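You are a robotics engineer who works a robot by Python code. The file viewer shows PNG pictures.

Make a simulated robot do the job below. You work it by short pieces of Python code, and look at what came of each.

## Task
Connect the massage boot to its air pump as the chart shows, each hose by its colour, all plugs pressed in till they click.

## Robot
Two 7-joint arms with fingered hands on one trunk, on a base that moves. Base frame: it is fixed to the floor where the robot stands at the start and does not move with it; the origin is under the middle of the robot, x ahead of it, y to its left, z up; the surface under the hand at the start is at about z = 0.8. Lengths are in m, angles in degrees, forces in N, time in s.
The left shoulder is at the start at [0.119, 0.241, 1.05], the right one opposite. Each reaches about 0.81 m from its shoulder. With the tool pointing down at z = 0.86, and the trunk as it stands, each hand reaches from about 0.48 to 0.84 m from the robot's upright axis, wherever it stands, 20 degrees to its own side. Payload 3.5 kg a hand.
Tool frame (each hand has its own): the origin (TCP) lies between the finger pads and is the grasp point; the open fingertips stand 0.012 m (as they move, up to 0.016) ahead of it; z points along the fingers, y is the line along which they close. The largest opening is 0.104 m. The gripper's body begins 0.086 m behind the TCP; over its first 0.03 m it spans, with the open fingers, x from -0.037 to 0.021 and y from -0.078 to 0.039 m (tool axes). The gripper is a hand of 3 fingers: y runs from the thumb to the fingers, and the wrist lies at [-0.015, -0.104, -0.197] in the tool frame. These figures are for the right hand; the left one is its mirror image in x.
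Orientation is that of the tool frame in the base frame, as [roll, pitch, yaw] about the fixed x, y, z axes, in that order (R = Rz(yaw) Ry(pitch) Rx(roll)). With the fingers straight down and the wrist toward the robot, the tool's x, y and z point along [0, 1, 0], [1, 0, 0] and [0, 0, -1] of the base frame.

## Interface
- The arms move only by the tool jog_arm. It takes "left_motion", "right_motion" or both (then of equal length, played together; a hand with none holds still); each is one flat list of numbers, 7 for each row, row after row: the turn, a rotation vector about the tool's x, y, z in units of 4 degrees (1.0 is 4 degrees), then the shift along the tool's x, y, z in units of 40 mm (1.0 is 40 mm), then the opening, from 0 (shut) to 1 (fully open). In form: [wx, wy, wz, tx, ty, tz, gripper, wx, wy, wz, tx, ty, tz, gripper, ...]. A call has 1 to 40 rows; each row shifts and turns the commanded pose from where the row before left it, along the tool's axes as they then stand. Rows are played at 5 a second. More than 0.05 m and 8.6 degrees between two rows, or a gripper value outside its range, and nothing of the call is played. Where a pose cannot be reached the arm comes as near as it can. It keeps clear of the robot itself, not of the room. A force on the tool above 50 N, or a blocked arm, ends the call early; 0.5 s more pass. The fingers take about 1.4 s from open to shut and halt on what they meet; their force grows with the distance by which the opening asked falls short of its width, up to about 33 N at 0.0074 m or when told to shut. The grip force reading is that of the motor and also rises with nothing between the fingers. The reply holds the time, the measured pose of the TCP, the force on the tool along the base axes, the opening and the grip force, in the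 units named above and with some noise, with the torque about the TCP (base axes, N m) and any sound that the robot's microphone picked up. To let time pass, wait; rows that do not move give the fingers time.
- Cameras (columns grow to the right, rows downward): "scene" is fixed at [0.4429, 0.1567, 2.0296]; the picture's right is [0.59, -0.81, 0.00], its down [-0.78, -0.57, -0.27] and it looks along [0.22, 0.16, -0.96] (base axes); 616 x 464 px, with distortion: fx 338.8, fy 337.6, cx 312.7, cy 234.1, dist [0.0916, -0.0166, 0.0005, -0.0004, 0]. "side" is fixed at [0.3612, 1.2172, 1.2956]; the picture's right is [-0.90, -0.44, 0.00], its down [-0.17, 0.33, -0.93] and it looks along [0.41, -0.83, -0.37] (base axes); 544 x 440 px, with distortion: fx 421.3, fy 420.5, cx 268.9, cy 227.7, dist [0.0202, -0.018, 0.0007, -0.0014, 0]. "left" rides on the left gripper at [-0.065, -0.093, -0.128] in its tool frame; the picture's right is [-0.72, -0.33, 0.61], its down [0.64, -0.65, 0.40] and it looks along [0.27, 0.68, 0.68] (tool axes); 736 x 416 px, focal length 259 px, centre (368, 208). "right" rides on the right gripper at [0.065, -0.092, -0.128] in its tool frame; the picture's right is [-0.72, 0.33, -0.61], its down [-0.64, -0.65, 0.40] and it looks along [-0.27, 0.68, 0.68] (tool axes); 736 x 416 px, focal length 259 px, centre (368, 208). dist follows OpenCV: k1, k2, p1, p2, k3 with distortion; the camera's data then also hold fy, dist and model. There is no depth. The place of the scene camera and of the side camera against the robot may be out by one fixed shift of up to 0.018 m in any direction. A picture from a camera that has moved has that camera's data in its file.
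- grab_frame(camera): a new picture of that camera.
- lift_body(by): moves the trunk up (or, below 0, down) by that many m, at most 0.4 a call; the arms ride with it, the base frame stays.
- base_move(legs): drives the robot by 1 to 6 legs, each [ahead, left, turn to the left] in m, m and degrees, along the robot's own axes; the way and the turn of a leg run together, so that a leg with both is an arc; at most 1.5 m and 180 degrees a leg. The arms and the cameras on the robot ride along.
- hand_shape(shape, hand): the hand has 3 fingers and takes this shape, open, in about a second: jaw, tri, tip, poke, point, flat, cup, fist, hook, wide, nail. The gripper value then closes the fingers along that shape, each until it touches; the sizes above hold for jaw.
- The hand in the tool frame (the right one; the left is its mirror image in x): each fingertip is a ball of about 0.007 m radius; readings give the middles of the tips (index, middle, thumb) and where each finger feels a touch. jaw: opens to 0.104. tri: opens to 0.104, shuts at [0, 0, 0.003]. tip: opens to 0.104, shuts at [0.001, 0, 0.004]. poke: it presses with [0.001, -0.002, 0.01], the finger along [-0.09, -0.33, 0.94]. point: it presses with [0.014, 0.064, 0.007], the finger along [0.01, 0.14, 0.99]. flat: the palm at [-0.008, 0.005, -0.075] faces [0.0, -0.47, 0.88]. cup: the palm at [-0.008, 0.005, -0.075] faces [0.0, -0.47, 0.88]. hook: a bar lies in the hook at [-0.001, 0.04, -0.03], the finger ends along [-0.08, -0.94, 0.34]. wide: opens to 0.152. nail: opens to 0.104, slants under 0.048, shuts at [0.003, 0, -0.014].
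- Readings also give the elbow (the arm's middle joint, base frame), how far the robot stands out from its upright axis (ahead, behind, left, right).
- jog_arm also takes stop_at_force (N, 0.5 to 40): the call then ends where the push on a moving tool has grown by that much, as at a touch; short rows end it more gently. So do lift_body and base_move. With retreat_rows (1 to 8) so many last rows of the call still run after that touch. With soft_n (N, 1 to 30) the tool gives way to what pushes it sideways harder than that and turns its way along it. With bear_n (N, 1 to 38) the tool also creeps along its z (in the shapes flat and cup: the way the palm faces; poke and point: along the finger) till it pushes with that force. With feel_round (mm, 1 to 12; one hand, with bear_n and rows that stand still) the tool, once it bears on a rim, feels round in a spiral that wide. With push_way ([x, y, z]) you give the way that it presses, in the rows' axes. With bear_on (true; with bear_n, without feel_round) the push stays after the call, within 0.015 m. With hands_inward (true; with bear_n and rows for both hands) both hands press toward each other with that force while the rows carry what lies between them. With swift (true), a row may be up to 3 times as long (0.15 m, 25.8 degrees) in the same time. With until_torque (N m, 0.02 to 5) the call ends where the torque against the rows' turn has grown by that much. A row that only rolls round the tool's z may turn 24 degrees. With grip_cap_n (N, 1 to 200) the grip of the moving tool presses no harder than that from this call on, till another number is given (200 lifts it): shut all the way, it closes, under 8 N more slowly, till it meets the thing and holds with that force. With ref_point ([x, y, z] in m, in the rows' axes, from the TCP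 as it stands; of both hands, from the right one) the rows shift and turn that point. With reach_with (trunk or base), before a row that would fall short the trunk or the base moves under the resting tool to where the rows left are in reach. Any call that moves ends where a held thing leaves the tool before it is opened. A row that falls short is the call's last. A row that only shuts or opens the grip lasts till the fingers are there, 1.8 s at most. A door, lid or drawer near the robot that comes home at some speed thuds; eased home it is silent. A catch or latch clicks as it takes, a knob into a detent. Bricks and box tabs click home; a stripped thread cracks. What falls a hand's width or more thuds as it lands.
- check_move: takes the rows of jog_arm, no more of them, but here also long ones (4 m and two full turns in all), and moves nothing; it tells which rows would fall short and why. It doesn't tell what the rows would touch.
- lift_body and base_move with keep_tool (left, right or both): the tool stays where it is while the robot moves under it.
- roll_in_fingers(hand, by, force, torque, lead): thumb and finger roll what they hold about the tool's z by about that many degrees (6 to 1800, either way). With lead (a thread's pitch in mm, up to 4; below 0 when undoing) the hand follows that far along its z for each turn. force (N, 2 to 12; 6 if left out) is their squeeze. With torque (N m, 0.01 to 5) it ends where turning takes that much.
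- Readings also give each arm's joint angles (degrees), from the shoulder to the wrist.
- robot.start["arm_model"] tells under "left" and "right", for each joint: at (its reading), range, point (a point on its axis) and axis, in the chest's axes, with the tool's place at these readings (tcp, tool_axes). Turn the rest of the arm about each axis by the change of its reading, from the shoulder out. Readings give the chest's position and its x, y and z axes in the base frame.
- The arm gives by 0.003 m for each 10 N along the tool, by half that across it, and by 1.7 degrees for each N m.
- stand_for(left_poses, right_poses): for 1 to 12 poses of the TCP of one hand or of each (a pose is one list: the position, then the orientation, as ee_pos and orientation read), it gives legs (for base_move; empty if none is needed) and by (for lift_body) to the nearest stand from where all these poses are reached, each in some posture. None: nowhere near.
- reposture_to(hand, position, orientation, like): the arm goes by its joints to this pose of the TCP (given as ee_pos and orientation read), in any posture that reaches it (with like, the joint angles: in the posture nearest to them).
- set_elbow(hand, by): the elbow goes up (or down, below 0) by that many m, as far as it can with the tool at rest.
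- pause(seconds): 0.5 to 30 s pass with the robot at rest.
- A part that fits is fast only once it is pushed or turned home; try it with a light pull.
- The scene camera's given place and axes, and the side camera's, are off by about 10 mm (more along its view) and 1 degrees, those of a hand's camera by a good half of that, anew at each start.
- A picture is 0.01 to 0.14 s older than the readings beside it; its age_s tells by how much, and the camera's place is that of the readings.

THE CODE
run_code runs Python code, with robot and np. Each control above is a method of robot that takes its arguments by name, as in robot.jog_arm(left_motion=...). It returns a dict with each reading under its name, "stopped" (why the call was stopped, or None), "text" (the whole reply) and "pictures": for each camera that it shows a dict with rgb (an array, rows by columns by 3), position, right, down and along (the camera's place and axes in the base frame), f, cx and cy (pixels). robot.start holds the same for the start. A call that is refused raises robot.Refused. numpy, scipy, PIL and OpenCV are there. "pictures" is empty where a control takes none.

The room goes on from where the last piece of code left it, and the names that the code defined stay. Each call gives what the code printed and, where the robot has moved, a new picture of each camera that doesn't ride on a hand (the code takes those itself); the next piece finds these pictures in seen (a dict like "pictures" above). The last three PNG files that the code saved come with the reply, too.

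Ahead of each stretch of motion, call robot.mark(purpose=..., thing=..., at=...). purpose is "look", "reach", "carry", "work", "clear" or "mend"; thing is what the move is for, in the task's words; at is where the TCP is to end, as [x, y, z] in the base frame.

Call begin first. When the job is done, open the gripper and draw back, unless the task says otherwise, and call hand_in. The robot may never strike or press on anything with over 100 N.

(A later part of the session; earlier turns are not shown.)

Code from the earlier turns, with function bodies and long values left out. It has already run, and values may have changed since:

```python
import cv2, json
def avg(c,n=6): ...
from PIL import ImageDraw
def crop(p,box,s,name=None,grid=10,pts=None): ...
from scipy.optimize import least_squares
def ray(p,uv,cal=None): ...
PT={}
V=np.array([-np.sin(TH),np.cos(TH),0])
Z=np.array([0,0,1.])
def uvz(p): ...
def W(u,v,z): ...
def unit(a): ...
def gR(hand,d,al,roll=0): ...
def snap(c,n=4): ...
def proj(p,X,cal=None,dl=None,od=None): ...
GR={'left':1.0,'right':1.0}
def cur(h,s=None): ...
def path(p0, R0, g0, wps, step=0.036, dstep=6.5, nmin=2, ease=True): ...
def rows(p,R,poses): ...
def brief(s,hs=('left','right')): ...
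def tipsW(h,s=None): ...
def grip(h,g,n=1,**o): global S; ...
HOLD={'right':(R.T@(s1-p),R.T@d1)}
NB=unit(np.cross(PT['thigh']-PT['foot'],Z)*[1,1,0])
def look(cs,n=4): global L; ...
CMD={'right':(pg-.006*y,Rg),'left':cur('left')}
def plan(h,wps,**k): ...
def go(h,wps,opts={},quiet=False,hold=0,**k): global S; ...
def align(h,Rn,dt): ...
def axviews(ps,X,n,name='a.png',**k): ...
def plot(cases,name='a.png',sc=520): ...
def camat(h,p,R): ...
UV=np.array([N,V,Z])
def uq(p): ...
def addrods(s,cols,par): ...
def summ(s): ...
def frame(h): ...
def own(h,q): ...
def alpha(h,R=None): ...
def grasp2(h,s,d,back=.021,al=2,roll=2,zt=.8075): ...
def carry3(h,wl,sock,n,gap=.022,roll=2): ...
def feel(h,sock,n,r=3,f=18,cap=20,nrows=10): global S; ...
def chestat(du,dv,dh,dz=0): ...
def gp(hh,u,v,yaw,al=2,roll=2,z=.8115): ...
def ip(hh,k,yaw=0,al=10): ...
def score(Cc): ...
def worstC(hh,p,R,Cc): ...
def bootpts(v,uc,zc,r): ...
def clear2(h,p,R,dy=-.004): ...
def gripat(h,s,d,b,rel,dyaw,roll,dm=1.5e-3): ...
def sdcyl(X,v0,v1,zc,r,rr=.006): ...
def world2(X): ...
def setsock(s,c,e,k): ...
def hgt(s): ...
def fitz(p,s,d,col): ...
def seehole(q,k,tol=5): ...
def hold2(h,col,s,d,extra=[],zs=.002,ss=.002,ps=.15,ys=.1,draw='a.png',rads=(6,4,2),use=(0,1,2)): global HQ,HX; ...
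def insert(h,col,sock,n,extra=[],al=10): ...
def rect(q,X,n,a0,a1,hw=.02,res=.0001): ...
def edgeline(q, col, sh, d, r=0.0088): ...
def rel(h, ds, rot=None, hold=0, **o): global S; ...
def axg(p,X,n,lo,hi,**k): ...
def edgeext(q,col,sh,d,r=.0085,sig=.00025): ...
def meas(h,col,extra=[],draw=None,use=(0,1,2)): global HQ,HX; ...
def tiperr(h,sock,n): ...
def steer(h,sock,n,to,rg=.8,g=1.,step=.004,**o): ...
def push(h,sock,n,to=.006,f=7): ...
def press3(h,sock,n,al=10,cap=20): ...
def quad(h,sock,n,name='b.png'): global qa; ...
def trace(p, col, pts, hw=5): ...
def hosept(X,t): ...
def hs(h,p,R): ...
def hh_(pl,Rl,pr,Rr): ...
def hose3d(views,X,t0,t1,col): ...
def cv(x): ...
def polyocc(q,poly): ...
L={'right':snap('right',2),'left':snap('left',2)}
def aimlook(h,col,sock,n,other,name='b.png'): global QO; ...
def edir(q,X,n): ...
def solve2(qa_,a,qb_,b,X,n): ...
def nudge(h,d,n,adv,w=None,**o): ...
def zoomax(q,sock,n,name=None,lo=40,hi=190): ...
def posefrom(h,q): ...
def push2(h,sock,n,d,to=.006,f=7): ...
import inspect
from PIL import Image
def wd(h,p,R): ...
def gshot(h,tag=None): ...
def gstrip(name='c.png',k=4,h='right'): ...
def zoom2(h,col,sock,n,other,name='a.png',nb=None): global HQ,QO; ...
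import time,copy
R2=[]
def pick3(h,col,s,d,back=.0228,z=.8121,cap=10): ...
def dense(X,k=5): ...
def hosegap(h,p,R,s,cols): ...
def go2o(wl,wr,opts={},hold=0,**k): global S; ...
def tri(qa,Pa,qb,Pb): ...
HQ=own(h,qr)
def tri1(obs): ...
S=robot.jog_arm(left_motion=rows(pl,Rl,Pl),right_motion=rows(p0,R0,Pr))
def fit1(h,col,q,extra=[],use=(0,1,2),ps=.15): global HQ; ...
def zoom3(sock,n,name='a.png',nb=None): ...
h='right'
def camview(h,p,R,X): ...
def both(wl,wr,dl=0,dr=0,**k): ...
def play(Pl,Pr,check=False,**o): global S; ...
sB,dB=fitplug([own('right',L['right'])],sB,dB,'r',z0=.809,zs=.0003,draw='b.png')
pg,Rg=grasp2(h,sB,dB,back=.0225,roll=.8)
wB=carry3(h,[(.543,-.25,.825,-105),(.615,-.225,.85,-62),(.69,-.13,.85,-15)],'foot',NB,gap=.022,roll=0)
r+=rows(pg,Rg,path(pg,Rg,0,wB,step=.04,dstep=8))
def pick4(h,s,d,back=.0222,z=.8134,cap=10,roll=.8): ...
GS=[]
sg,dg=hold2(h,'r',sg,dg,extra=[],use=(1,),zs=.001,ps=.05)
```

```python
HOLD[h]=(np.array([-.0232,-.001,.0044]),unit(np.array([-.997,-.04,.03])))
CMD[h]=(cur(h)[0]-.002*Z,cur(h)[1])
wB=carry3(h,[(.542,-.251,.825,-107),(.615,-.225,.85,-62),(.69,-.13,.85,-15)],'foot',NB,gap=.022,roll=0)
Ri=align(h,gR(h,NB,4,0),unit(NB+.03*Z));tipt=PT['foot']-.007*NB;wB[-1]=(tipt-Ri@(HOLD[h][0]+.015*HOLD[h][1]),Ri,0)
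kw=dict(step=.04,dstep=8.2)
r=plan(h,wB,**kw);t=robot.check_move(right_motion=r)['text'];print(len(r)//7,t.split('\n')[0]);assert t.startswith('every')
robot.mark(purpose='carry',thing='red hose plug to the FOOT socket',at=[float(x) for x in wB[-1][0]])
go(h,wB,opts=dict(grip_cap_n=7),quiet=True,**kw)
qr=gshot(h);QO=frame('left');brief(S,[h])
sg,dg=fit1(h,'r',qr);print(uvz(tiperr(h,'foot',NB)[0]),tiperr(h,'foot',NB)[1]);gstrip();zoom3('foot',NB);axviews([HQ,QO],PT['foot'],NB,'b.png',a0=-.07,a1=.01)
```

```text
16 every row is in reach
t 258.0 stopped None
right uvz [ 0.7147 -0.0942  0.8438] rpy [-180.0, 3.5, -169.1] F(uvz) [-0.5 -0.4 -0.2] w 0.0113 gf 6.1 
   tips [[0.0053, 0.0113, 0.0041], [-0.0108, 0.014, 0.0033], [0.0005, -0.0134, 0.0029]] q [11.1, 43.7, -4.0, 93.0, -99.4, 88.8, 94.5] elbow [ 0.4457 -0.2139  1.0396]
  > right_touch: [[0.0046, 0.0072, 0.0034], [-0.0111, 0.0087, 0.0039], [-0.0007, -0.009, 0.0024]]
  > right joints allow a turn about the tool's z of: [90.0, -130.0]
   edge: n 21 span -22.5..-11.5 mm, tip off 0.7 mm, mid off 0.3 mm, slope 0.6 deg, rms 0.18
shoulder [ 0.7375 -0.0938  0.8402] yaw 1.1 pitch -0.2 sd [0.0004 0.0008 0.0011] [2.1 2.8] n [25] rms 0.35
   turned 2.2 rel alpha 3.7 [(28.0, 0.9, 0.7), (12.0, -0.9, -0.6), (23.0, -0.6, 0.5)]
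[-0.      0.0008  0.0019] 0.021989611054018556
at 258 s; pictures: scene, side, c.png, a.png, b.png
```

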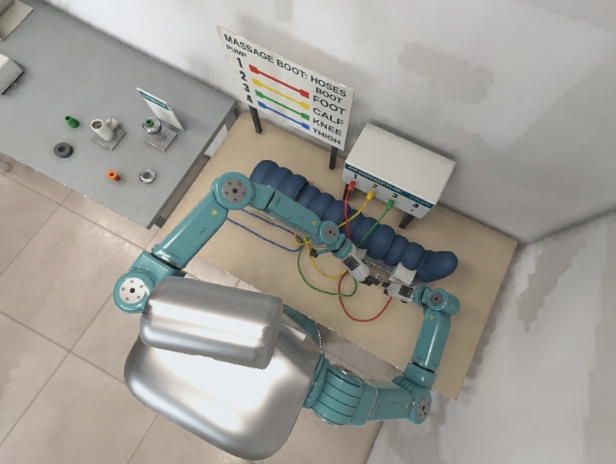

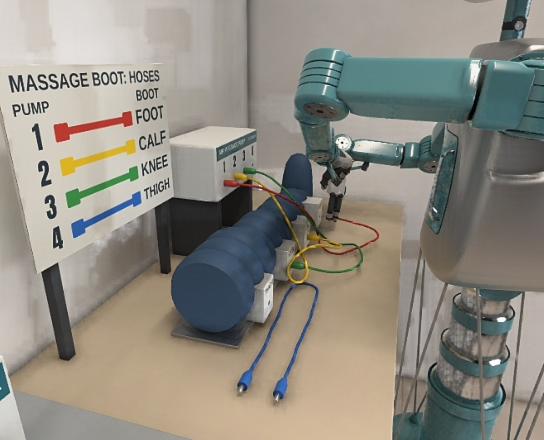

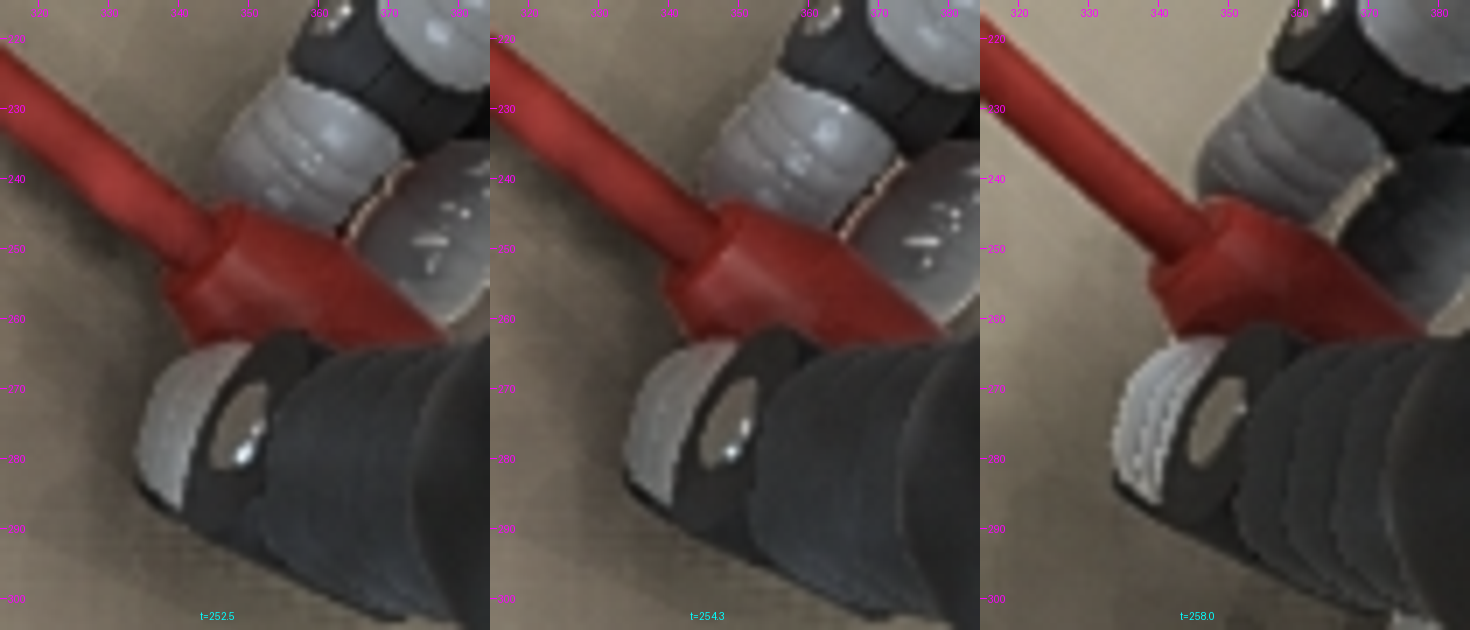

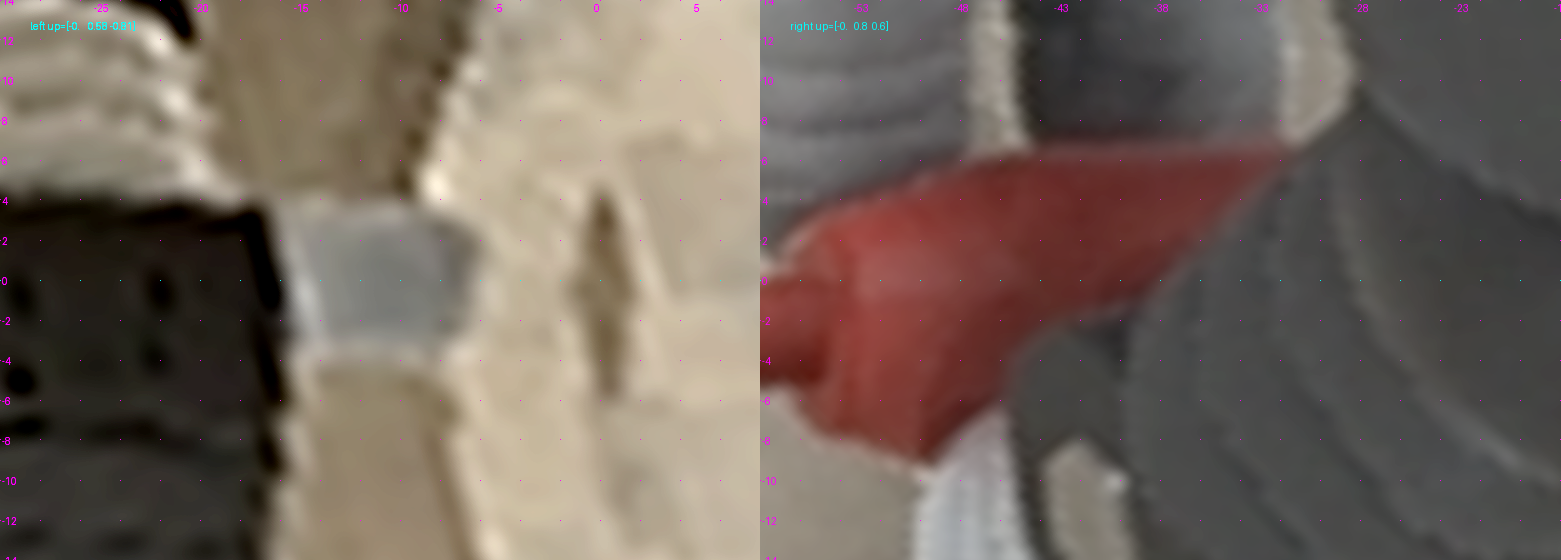

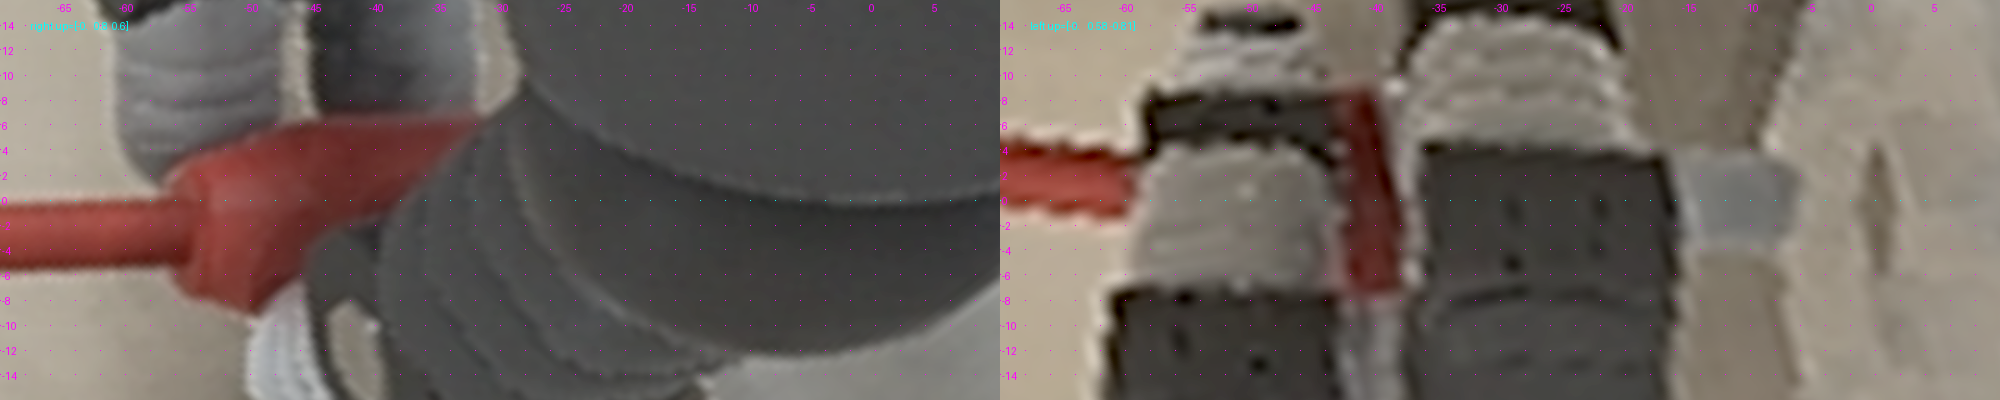

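```python
robot.mark(purpose='work',thing='red hose plug into the FOOT socket',at=[float(x) for x in W(.736,-.094,.846)])
nudge(h,.001*V+.0019*Z,NB,.0035,stop_at_force=5)
qr=gshot(h);QO=snap('left',3);HQ=own(h,qr);zoom3('foot',NB);print(edgeline(HQ,'r',PT['foot']-.0185*NB,NB));Image.fromarray(qr['rgb']).resize((1472,832),Image.LANCZOS).save('b.png')
```

```text
t 258.5 stopped None
right uvz [ 0.7167 -0.0913  0.8467] rpy [-180.0, 3.5, -169.0] F(uvz) [0.5 0.  0.4] w 0.0113 gf 7.1 
   tips [[0.0053, 0.0113, 0.0041], [-0.0108, 0.014, 0.0033], [0.0005, -0.0134, 0.0029]] q [12.0, 43.5, -4.5, 92.5, -99.5, 89.0, 94.7] elbow [ 0.4479 -0.2114  1.0373]
  > right_touch: [[0.0048, 0.0075, 0.0035], [-0.011, 0.0092, 0.0045], [0.0001, -0.0096, 0.003]]
  > right joints allow a turn about the tool's z of: [90.0, -130.0]
   moved [0.002  0.0029 0.0029]
   edge: n 10 span -17.5..-13.0 mm, tip off 4.4 mm, mid off 2.0 mm, slope 4.5 deg, rms 0.15
(np.float64(0.003238691487994168), np.float64(0.07801197178111857), array([-0.1215,  0.8035,  0.5828]))
at 259 s; pictures: scene, side, a.png, b.png
```

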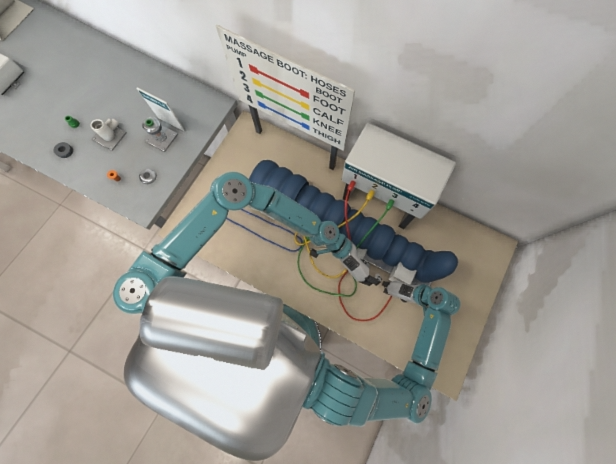

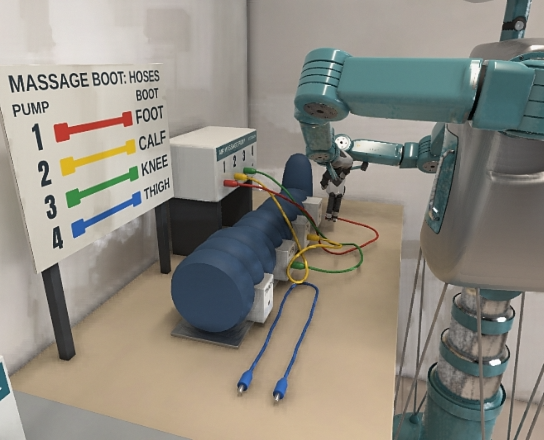

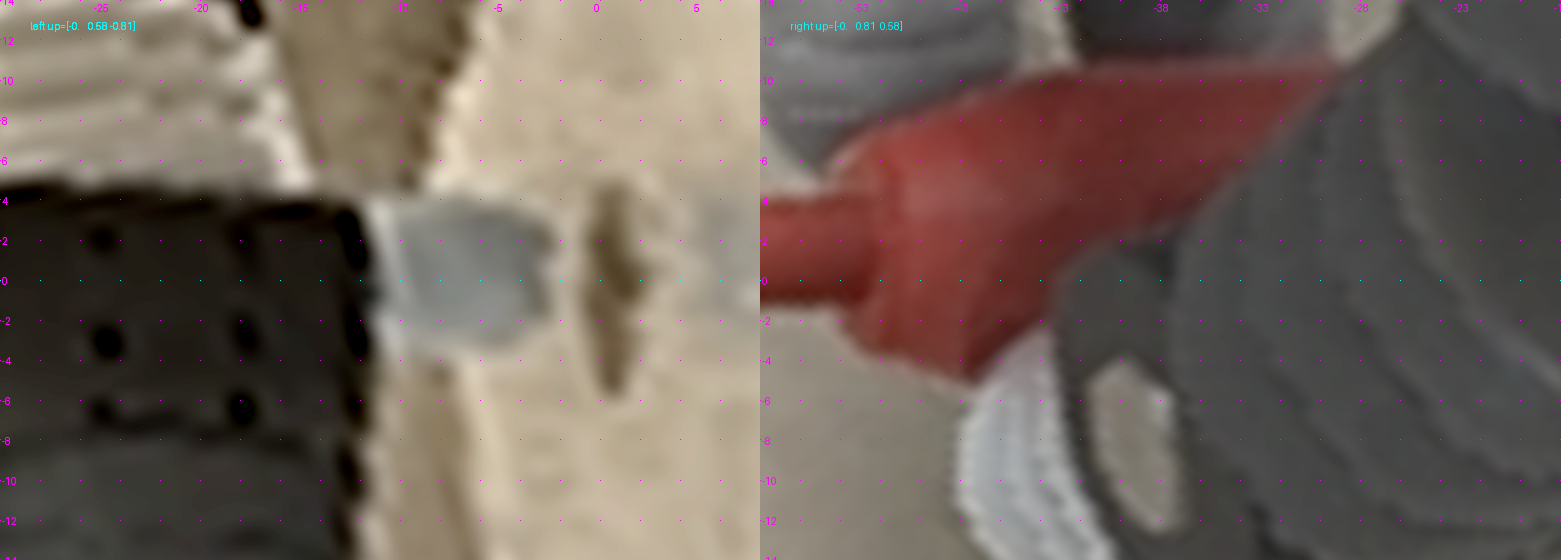

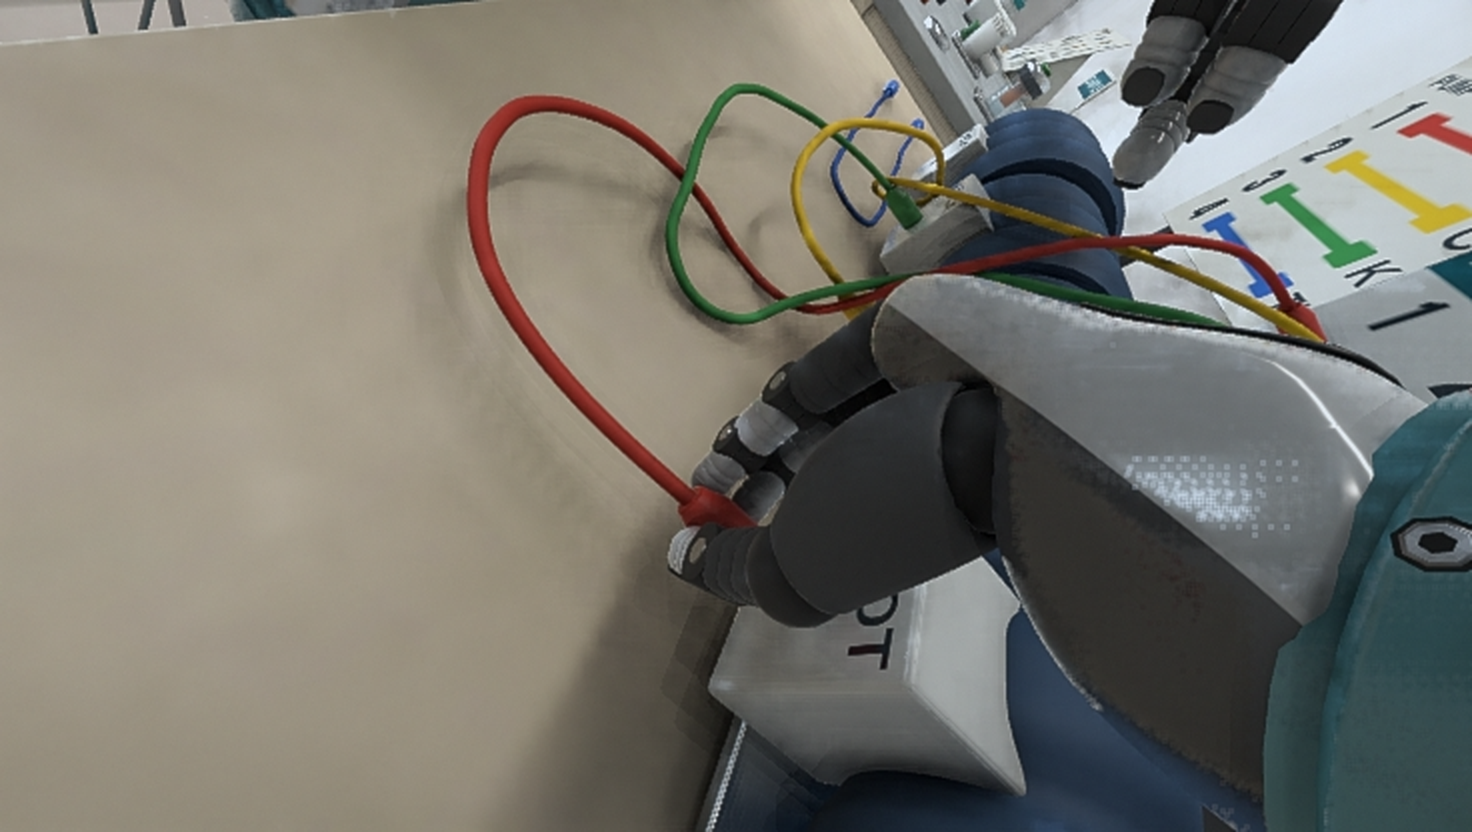

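```python
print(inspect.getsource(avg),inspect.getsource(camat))
qs=[frame('right') for i in range(8)]
print(np.round([uvz(np.array(q['position'])) for q in qs],4),uvz(np.array(camat(h,*cur(h))['position'])),uvz(np.array(qr['position'])))
a=cv2.cvtColor(GS[-2][1],cv2.COLOR_RGB2GRAY);b=cv2.cvtColor(GS[-1][1],cv2.COLOR_RGB2GRAY)
m=np.zeros_like(a);m[318:398,352:500]=255;m[:345,500:]=0;m[300:318,422:470]=255
f=cv2.goodFeaturesToTrack(b,25,.03,5,mask=m);f2,st,er=cv2.calcOpticalFlowPyrLK(b,a,f,None,winSize=(11,11),maxLevel=2)
print(np.round(np.c_[f[:,0],f2[:,0]-f[:,0],er],2));crop(qr,(340,280,530,416),7,'a.png',pts=f[:,0])
```

```text
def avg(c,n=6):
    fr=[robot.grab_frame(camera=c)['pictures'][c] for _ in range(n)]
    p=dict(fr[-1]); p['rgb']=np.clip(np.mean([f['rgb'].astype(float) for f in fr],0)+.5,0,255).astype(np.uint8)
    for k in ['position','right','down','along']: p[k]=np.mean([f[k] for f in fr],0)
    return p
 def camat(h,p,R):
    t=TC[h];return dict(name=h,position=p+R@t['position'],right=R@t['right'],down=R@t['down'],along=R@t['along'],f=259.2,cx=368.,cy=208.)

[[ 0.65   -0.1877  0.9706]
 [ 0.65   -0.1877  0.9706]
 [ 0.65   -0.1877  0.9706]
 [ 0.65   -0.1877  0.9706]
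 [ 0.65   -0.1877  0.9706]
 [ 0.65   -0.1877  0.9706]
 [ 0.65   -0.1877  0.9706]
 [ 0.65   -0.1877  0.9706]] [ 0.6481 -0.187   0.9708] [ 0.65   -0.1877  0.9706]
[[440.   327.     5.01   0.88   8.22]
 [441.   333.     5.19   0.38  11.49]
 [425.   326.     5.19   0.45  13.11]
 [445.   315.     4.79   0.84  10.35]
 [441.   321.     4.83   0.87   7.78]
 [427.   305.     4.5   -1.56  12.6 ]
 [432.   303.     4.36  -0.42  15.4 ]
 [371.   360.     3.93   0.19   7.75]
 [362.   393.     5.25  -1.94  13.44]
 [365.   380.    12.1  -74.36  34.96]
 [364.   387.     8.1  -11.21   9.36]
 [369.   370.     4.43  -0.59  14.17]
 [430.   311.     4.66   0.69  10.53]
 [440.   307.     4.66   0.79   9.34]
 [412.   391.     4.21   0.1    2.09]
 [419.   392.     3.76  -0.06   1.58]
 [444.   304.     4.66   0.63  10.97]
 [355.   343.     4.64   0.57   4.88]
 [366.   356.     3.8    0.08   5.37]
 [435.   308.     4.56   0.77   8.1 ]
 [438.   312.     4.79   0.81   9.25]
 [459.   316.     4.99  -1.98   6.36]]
at 259 s; pictures: a.png
```

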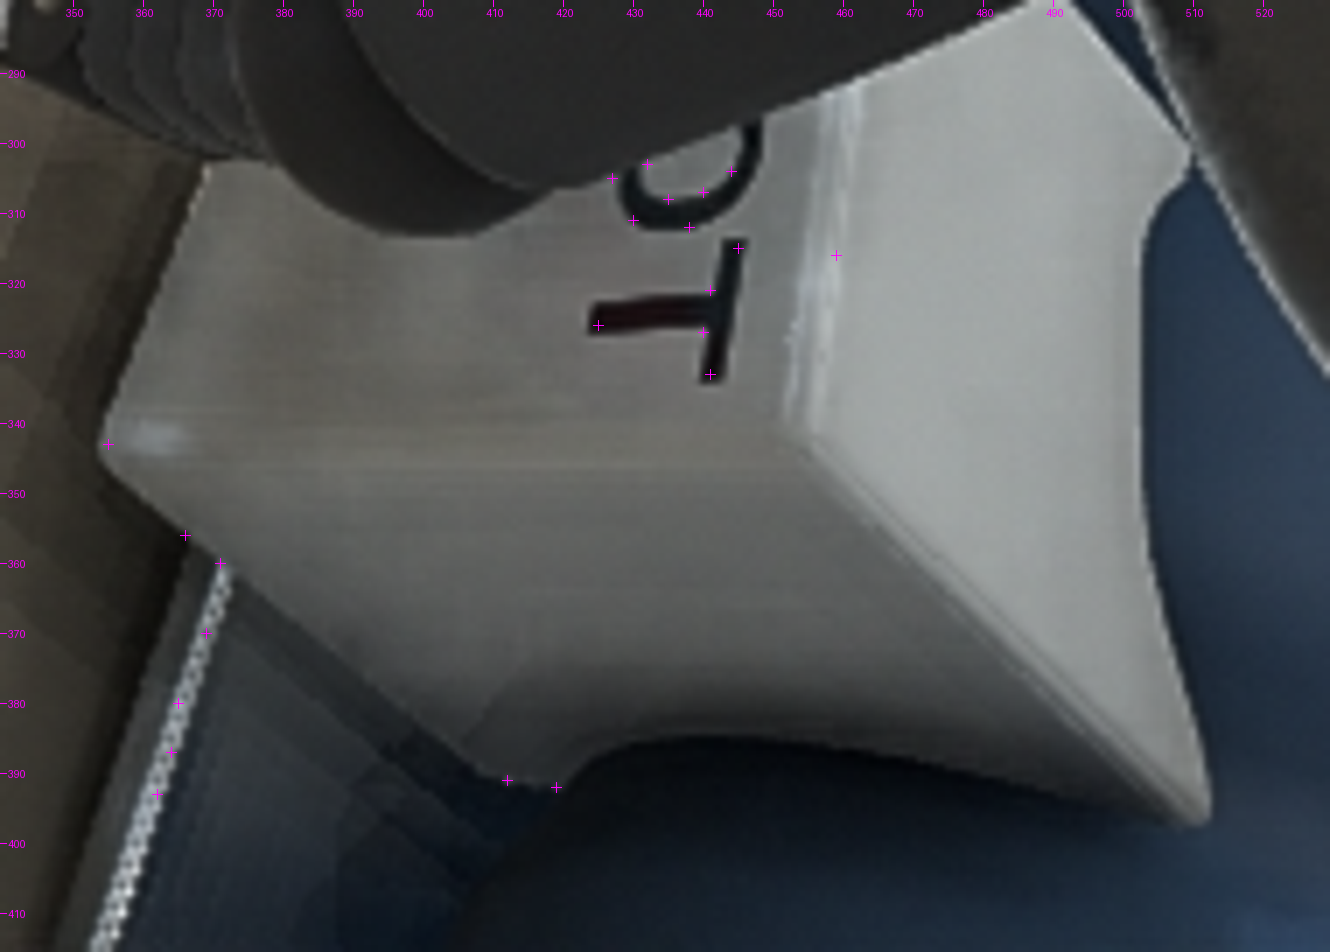

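```python
qq=dict(qr);X0=[]
for x in [(440,327),(441,321),(440,307),(438,312),(435,308),(445,315)]:
    t,d=ray(qq,np.array(x,float));X0.append(t+d*((PT['foot']-t)@NB)/(d@NB))
X0=np.array(X0);fl=np.array([(5.01,.88),(4.83,.87),(4.66,.79),(4.79,.81),(4.56,.77),(4.79,.84)])
def rs(x):
    D=W(*x);return np.r_[((proj(qq,X0+D)-proj(qq,X0))-fl).ravel()/.25,(x[0]-.0035)/.0003,((.58*x[1]-.81*x[2])-.0003)/.0004]
so=least_squares(rs,[.0035,.001,.002],x_scale=.001);print(so.x,so.cost,.8*so.x[1]+.6*so.x[2])
q3=dict(qr,occ=HQ['occ']);axviews([q3,HQ],PT['foot'],NB,'b.png',a0=-.06,a1=.0)
top_=None
def face(q,X,n,name,hw=.045,res=.0002):
    e=np.cross(Z,n);A=np.arange(hw,-hw,-res);B=np.arange(.06,-.04,-res);BB,AA=np.meshgrid(B,A,indexing='ij')
    uv=proj(q,X+AA.reshape(-1,1)*e+BB.reshape(-1,1)*Z).astype(np.float32).reshape(len(B),len(A),2);im=Image.fromarray(cv2.remap(q['rgb'],uv[...,0],uv[...,1],cv2.INTER_CUBIC));d=ImageDraw.Draw(im)
    for a in np.arange(-.04,.041,.01):
        d.text(((hw-a)/res-6,2),'%d'%round(a*1000),fill=(255,0,255))
        for b in np.arange(-.03,.061,.01): d.point([((hw-a)/res,(.06-b)/res),((hw-a)/res+1,(.06-b)/res)],fill=(255,0,255))
    return im
im=Image.new('RGB',(900,500));im.paste(face(qr,PT['foot'],NB,''),(0,0));im.paste(face(L['left'],PT['foot'],NB,''),(450,0));im.resize((1800,1000),Image.BICUBIC).save('a.png')
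```

```text
[0.0033 0.0016 0.0005] 0.8763330383053088 0.0015827258326961491
at 259 s; pictures: b.png, a.png
```

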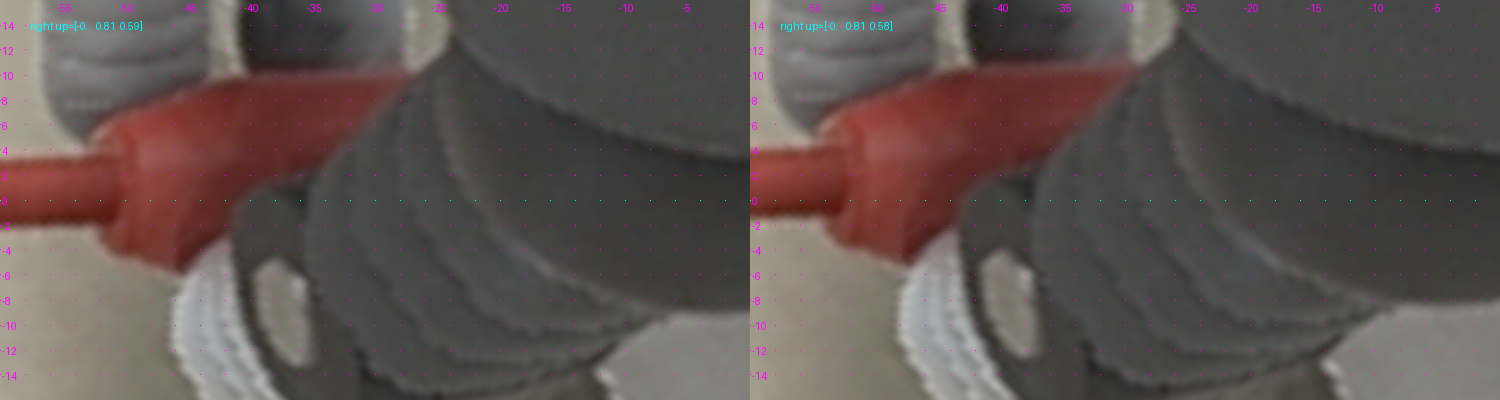

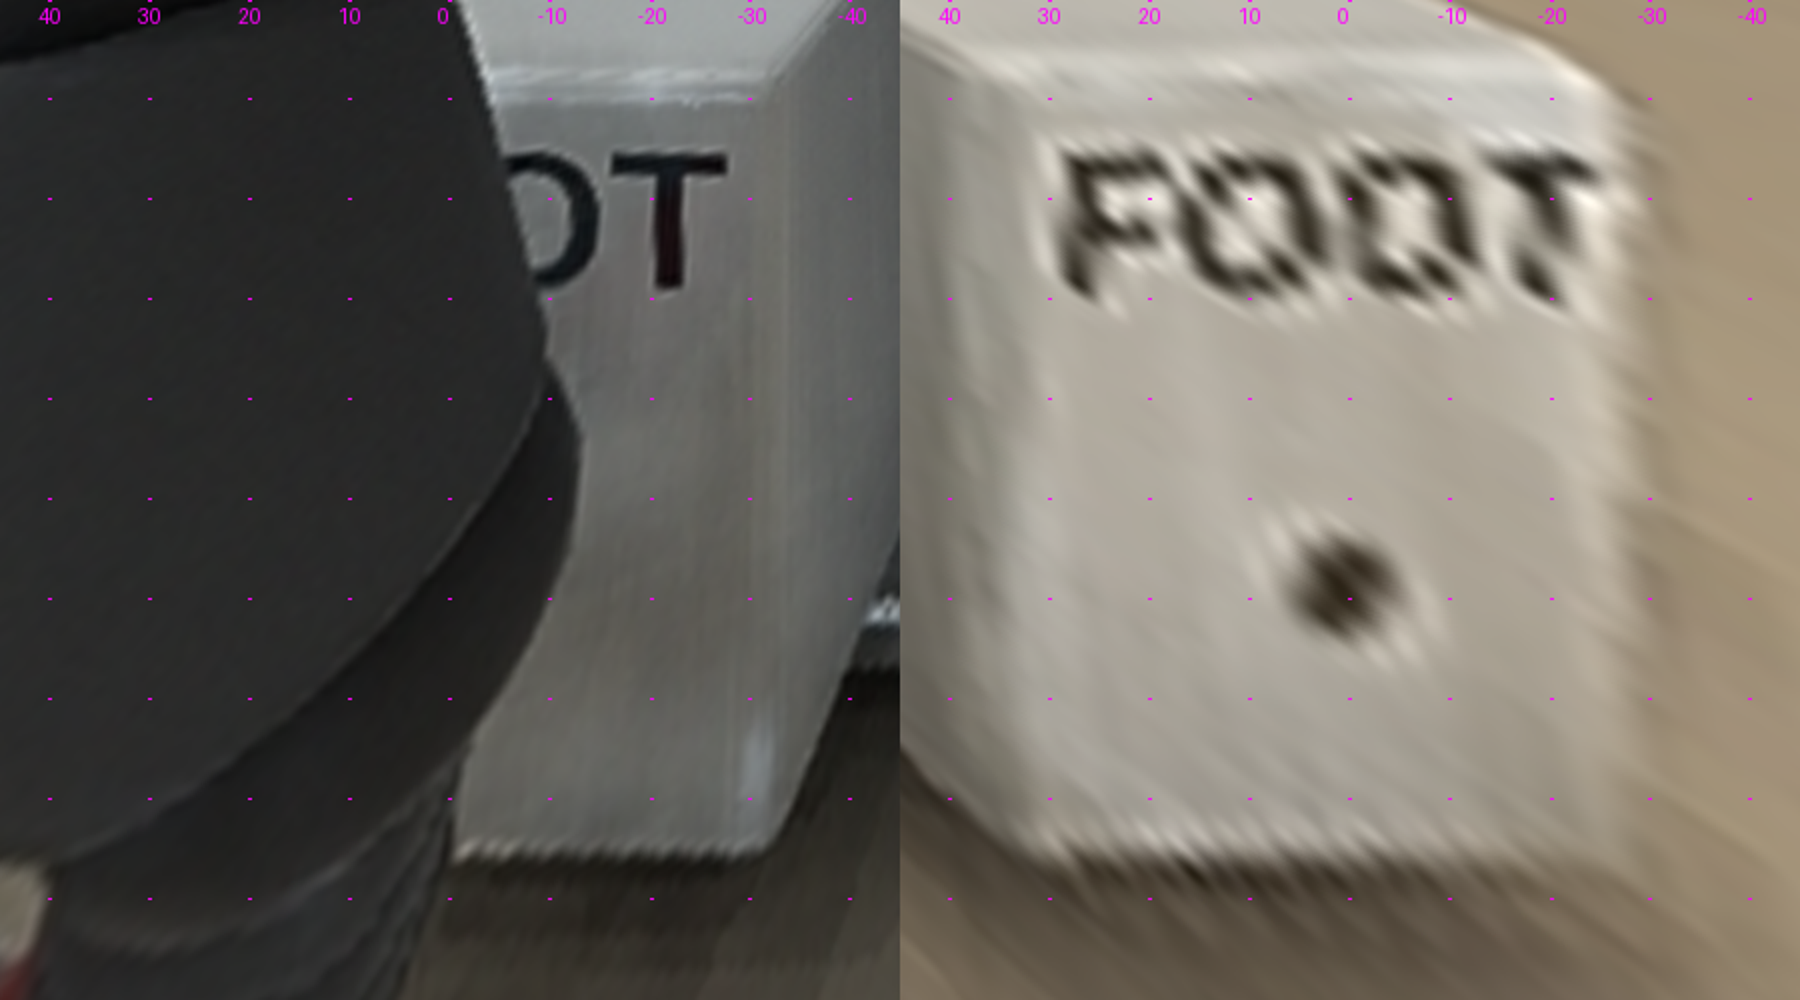

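```python
rel(h,[-.0023*V-.0005*Z+.0003*NB,.003*NB,.003*NB,.0035*NB],stop_at_force=6,grip_cap_n=10)
qr=gshot(h);QO=snap('left',2);HQ=own(h,qr);zoom3('foot',NB);axviews([dict(qr),QO],PT['foot'],NB,'b.png',a0=-.07,a1=.01)
```

```text
t 259.7 stopped None
right uvz [ 0.7261 -0.094   0.8452] rpy [180.0, 3.4, -168.9] F(uvz) [-3.4 -1.   0.5] w 0.0109 gf 10.0 
   tips [[0.007, 0.0103, 0.0054], [-0.0108, 0.014, 0.0033], [0.0005, -0.0134, 0.0029]] q [14.4, 43.0, -5.7, 90.0, -99.8, 89.4, 93.9] elbow [ 0.4551 -0.2106  1.0346]
  > right_touch: [[0.0072, 0.0067, 0.0042], [-0.0105, 0.0086, 0.0038], [0.0009, -0.0085, 0.0032]]
  > right joints allow a turn about the tool's z of: [90.0, -140.0]
   moved [ 0.0094 -0.0028 -0.0015]
at 260 s; pictures: scene, side, a.png, b.png
```

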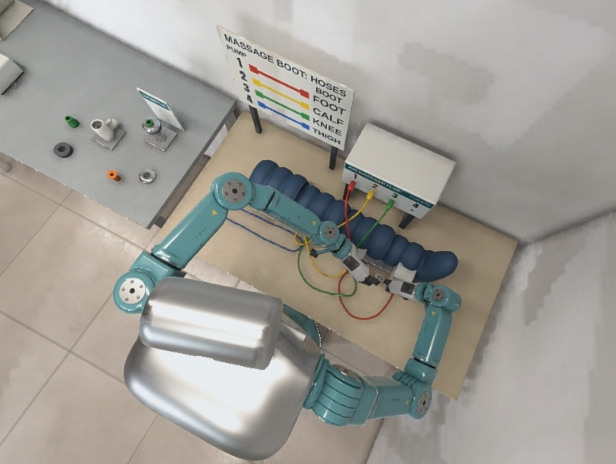

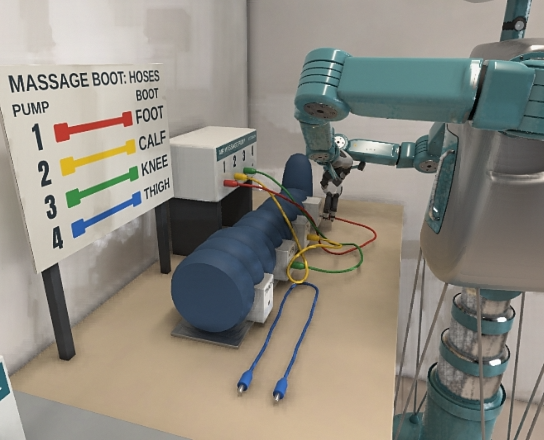

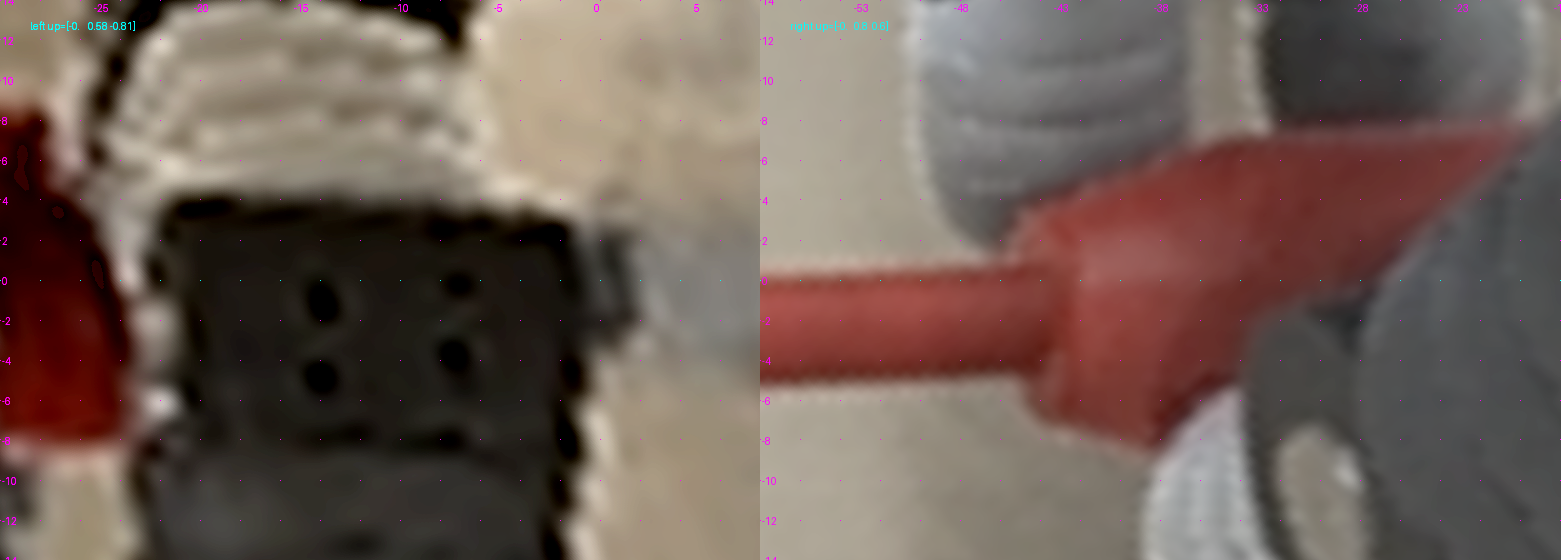

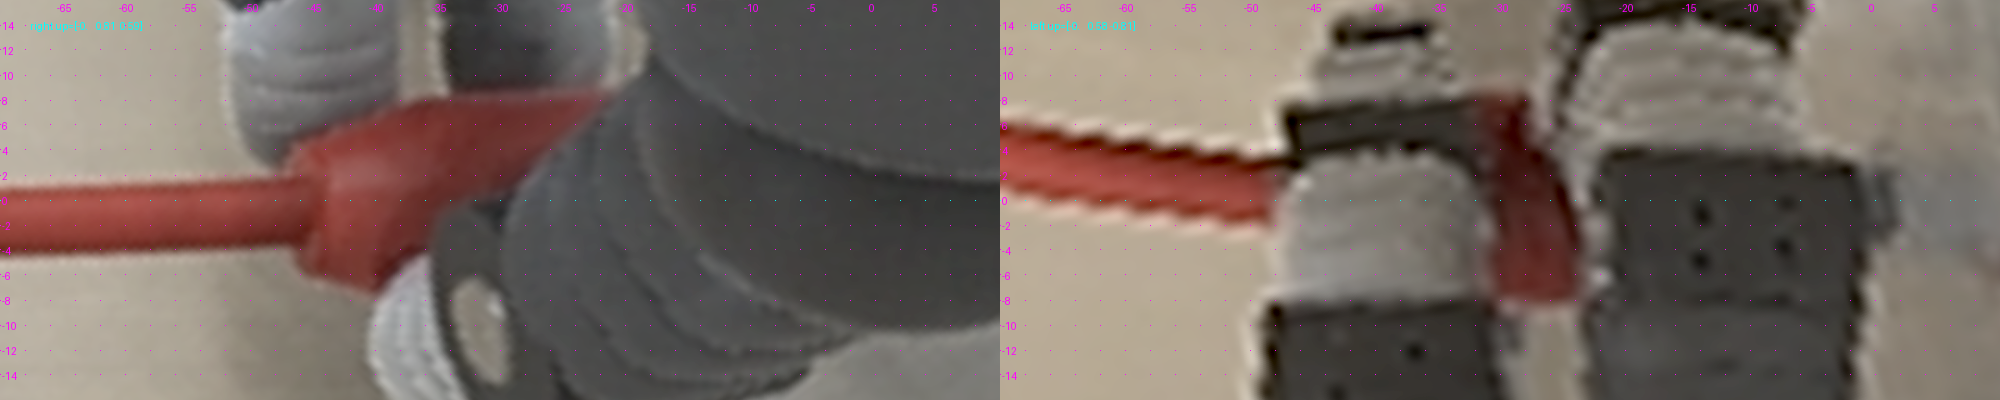

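```python
w=np.radians(7.5)*np.cross(NB,Z);d=.0025*Z-.0007*V+.005*NB
rel(h,[d/2,d/2,.003*NB+.0003*Z-.0003*V,.003*NB+.0003*Z-.0003*V,.0025*NB,.002*NB],[w/2,w/2]+[0*w]*4,hold=1,stop_at_force=17,grip_cap_n=17)
qr=gshot(h);QO=snap('left',2);axviews([dict(qr),QO],PT['foot'],NB,'b.png',a0=-.07,a1=.01);print(S['right_ft_torque'],alpha(h),[uvz(t) for t in tipsW(h)])
```

```text
t 261.4 stopped None
right uvz [ 0.7364 -0.0936  0.8467] rpy [-179.7, 10.1, -168.7] F(uvz) [-11.4   1.1  -1.1] w 0.0108 gf 17.2 
   tips [[0.0072, 0.0119, 0.0049], [-0.0116, 0.013, 0.0037], [0.0025, -0.0122, 0.0033]] q [11.8, 43.0, -3.5, 92.3, -100.3, 84.8, 90.2] elbow [ 0.4439 -0.2073  1.0365]
  > right_touch: [[0.0073, 0.008, 0.0046], [-0.0096, 0.0095, 0.0058], [0.0032, -0.0076, 0.0036]]
  > right joints allow a turn about the tool's z of: [90.0, -140.0]
  > heard: snap
   moved [0.0103 0.0004 0.0015]
[0.05, 0.08, 0.1] 10.1 [array([ 0.7296, -0.0821,  0.8406]), array([ 0.7478, -0.08  ,  0.845 ]), array([ 0.7351, -0.1059,  0.8431])]
at 261 s; pictures: scene, side, b.png
```

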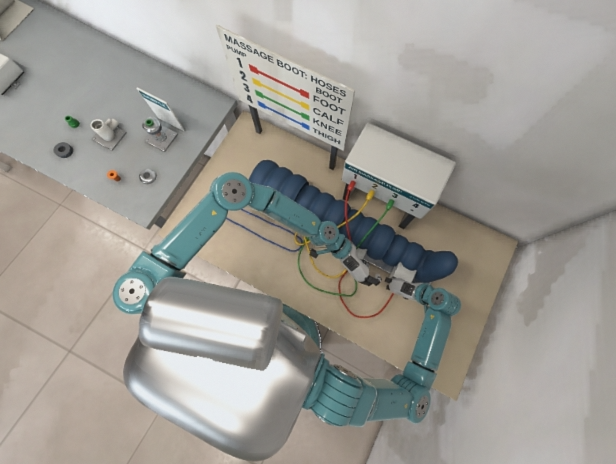

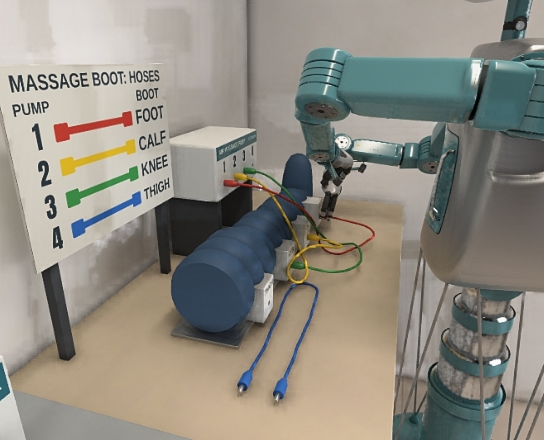

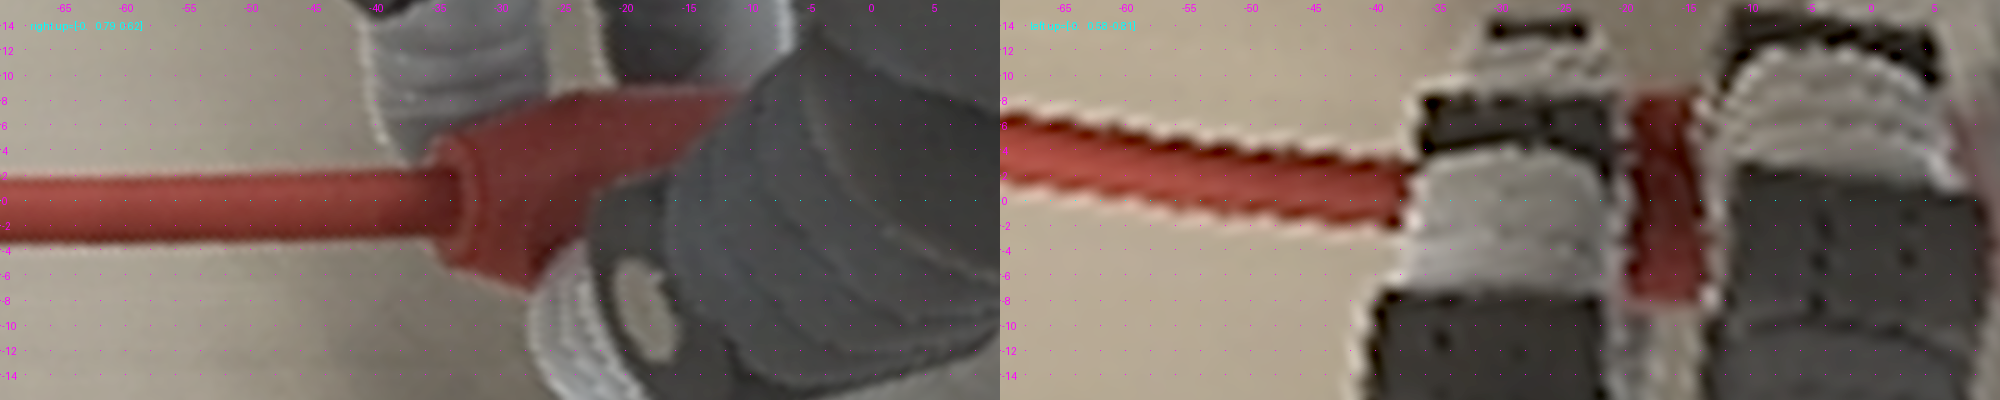

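```python
t0=time.time()
s=copy.deepcopy(R2[0]);s.move('rB',[tuple(uq(PT['foot']))+(0,)]);B6=addrods(s,'b',dict(Lg=.13,mp=.2,mu=1));B6.settle(15);print(B6.desc('b','A'),B6.desc('b','B'),B6.l.sum(1),time.time()-t0)
def overlay(q,s,name,box,sc):
    im=crop(q,box,sc,grid=0);d=ImageDraw.Draw(im)
    for c in s.cols:
        P=proj(q,dense(s.X(c),3)@UV);d.point([((x-box[0]+.5)*sc+i,(y-box[1]+.5)*sc+j) for x,y in P for i in(0,1) for j in(0,1)],fill=(255,0,255))
    im.save(name)
look(['scene','side']);overlay(L['scene'],B6,'b.png',(195,160,435,340),5);overlay(L['side'],B6,'c.png',(200,150,400,420),4)
s=copy.deepcopy(B6);s.grab('b','A');s.move('bA',[(.74,.65,.83,88),(.79,.60,.95,45,10),(.83,.45,1.04,-10,15),(.86,.22,1.07,-45,20),(.89,.04,1.05,-25,10),(.935,-.007,1.011,0)],ds=.008);print(summ(s),s.desc('b','B'),time.time()-t0);print(np.round(s.log[::8],2));plot([B6.case(),s.case()]);O1=s
```

```text
bA [0.738 0.65  0.809] yaw 89 pitch 0 bB [0.678 0.65  0.809] yaw 90 pitch 0 [0.778  0.7919 0.78   0.7787] 0.6606447696685791
Mend(spin,pitch,yaw) [ 0.3 -3.5 -5.6] Fend [-0.2   0.54 -0.54]  max|Mpitch| 4.9 max|Myaw| 8.5 bB [0.69  0.601 0.809] yaw 103 pitch 1 21.517280340194702
[[ 0.74  0.65  0.82  0.01 -1.22 -0.17 -0.14  0.18 -0.34]
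 [ 0.75  0.64  0.88  0.11 -2.53  0.8  -0.11 -0.04 -0.43]
 [ 0.78  0.61  0.93  0.28 -3.01  1.24 -0.07 -0.05 -0.45]
 [ 0.8   0.58  0.97  0.43 -3.41  1.65 -0.06 -0.05 -0.47]
 [ 0.81  0.53  1.01  0.65 -3.66  1.22 -0.01  0.03 -0.44]
 [ 0.83  0.47  1.03  0.89 -3.57  0.61  0.    0.09 -0.39]
 [ 0.84  0.41  1.05  1.13 -3.08 -0.43  0.    0.17 -0.32]
 [ 0.84  0.35  1.06  1.35 -2.63 -1.25  0.    0.21 -0.26]
 [ 0.85  0.28  1.07  1.45 -2.69 -1.63 -0.06  0.21 -0.3 ]
 [ 0.86  0.22  1.07  1.42 -3.76 -1.55 -0.45  0.22 -0.56]
 [ 0.87  0.16  1.07  1.29 -4.38 -3.56 -1.11  0.53 -0.78]
 [ 0.88  0.1   1.06  0.75 -4.54 -7.01 -1.47  1.09 -0.89]
 [ 0.89  0.04  1.05  0.11 -4.25 -3.91 -0.47  0.42 -0.68]
 [ 0.92 -0.    1.02  0.26 -4.03 -5.79 -0.33  0.62 -0.64]]
at 261 s; pictures: b.png, c.png, a.png
```

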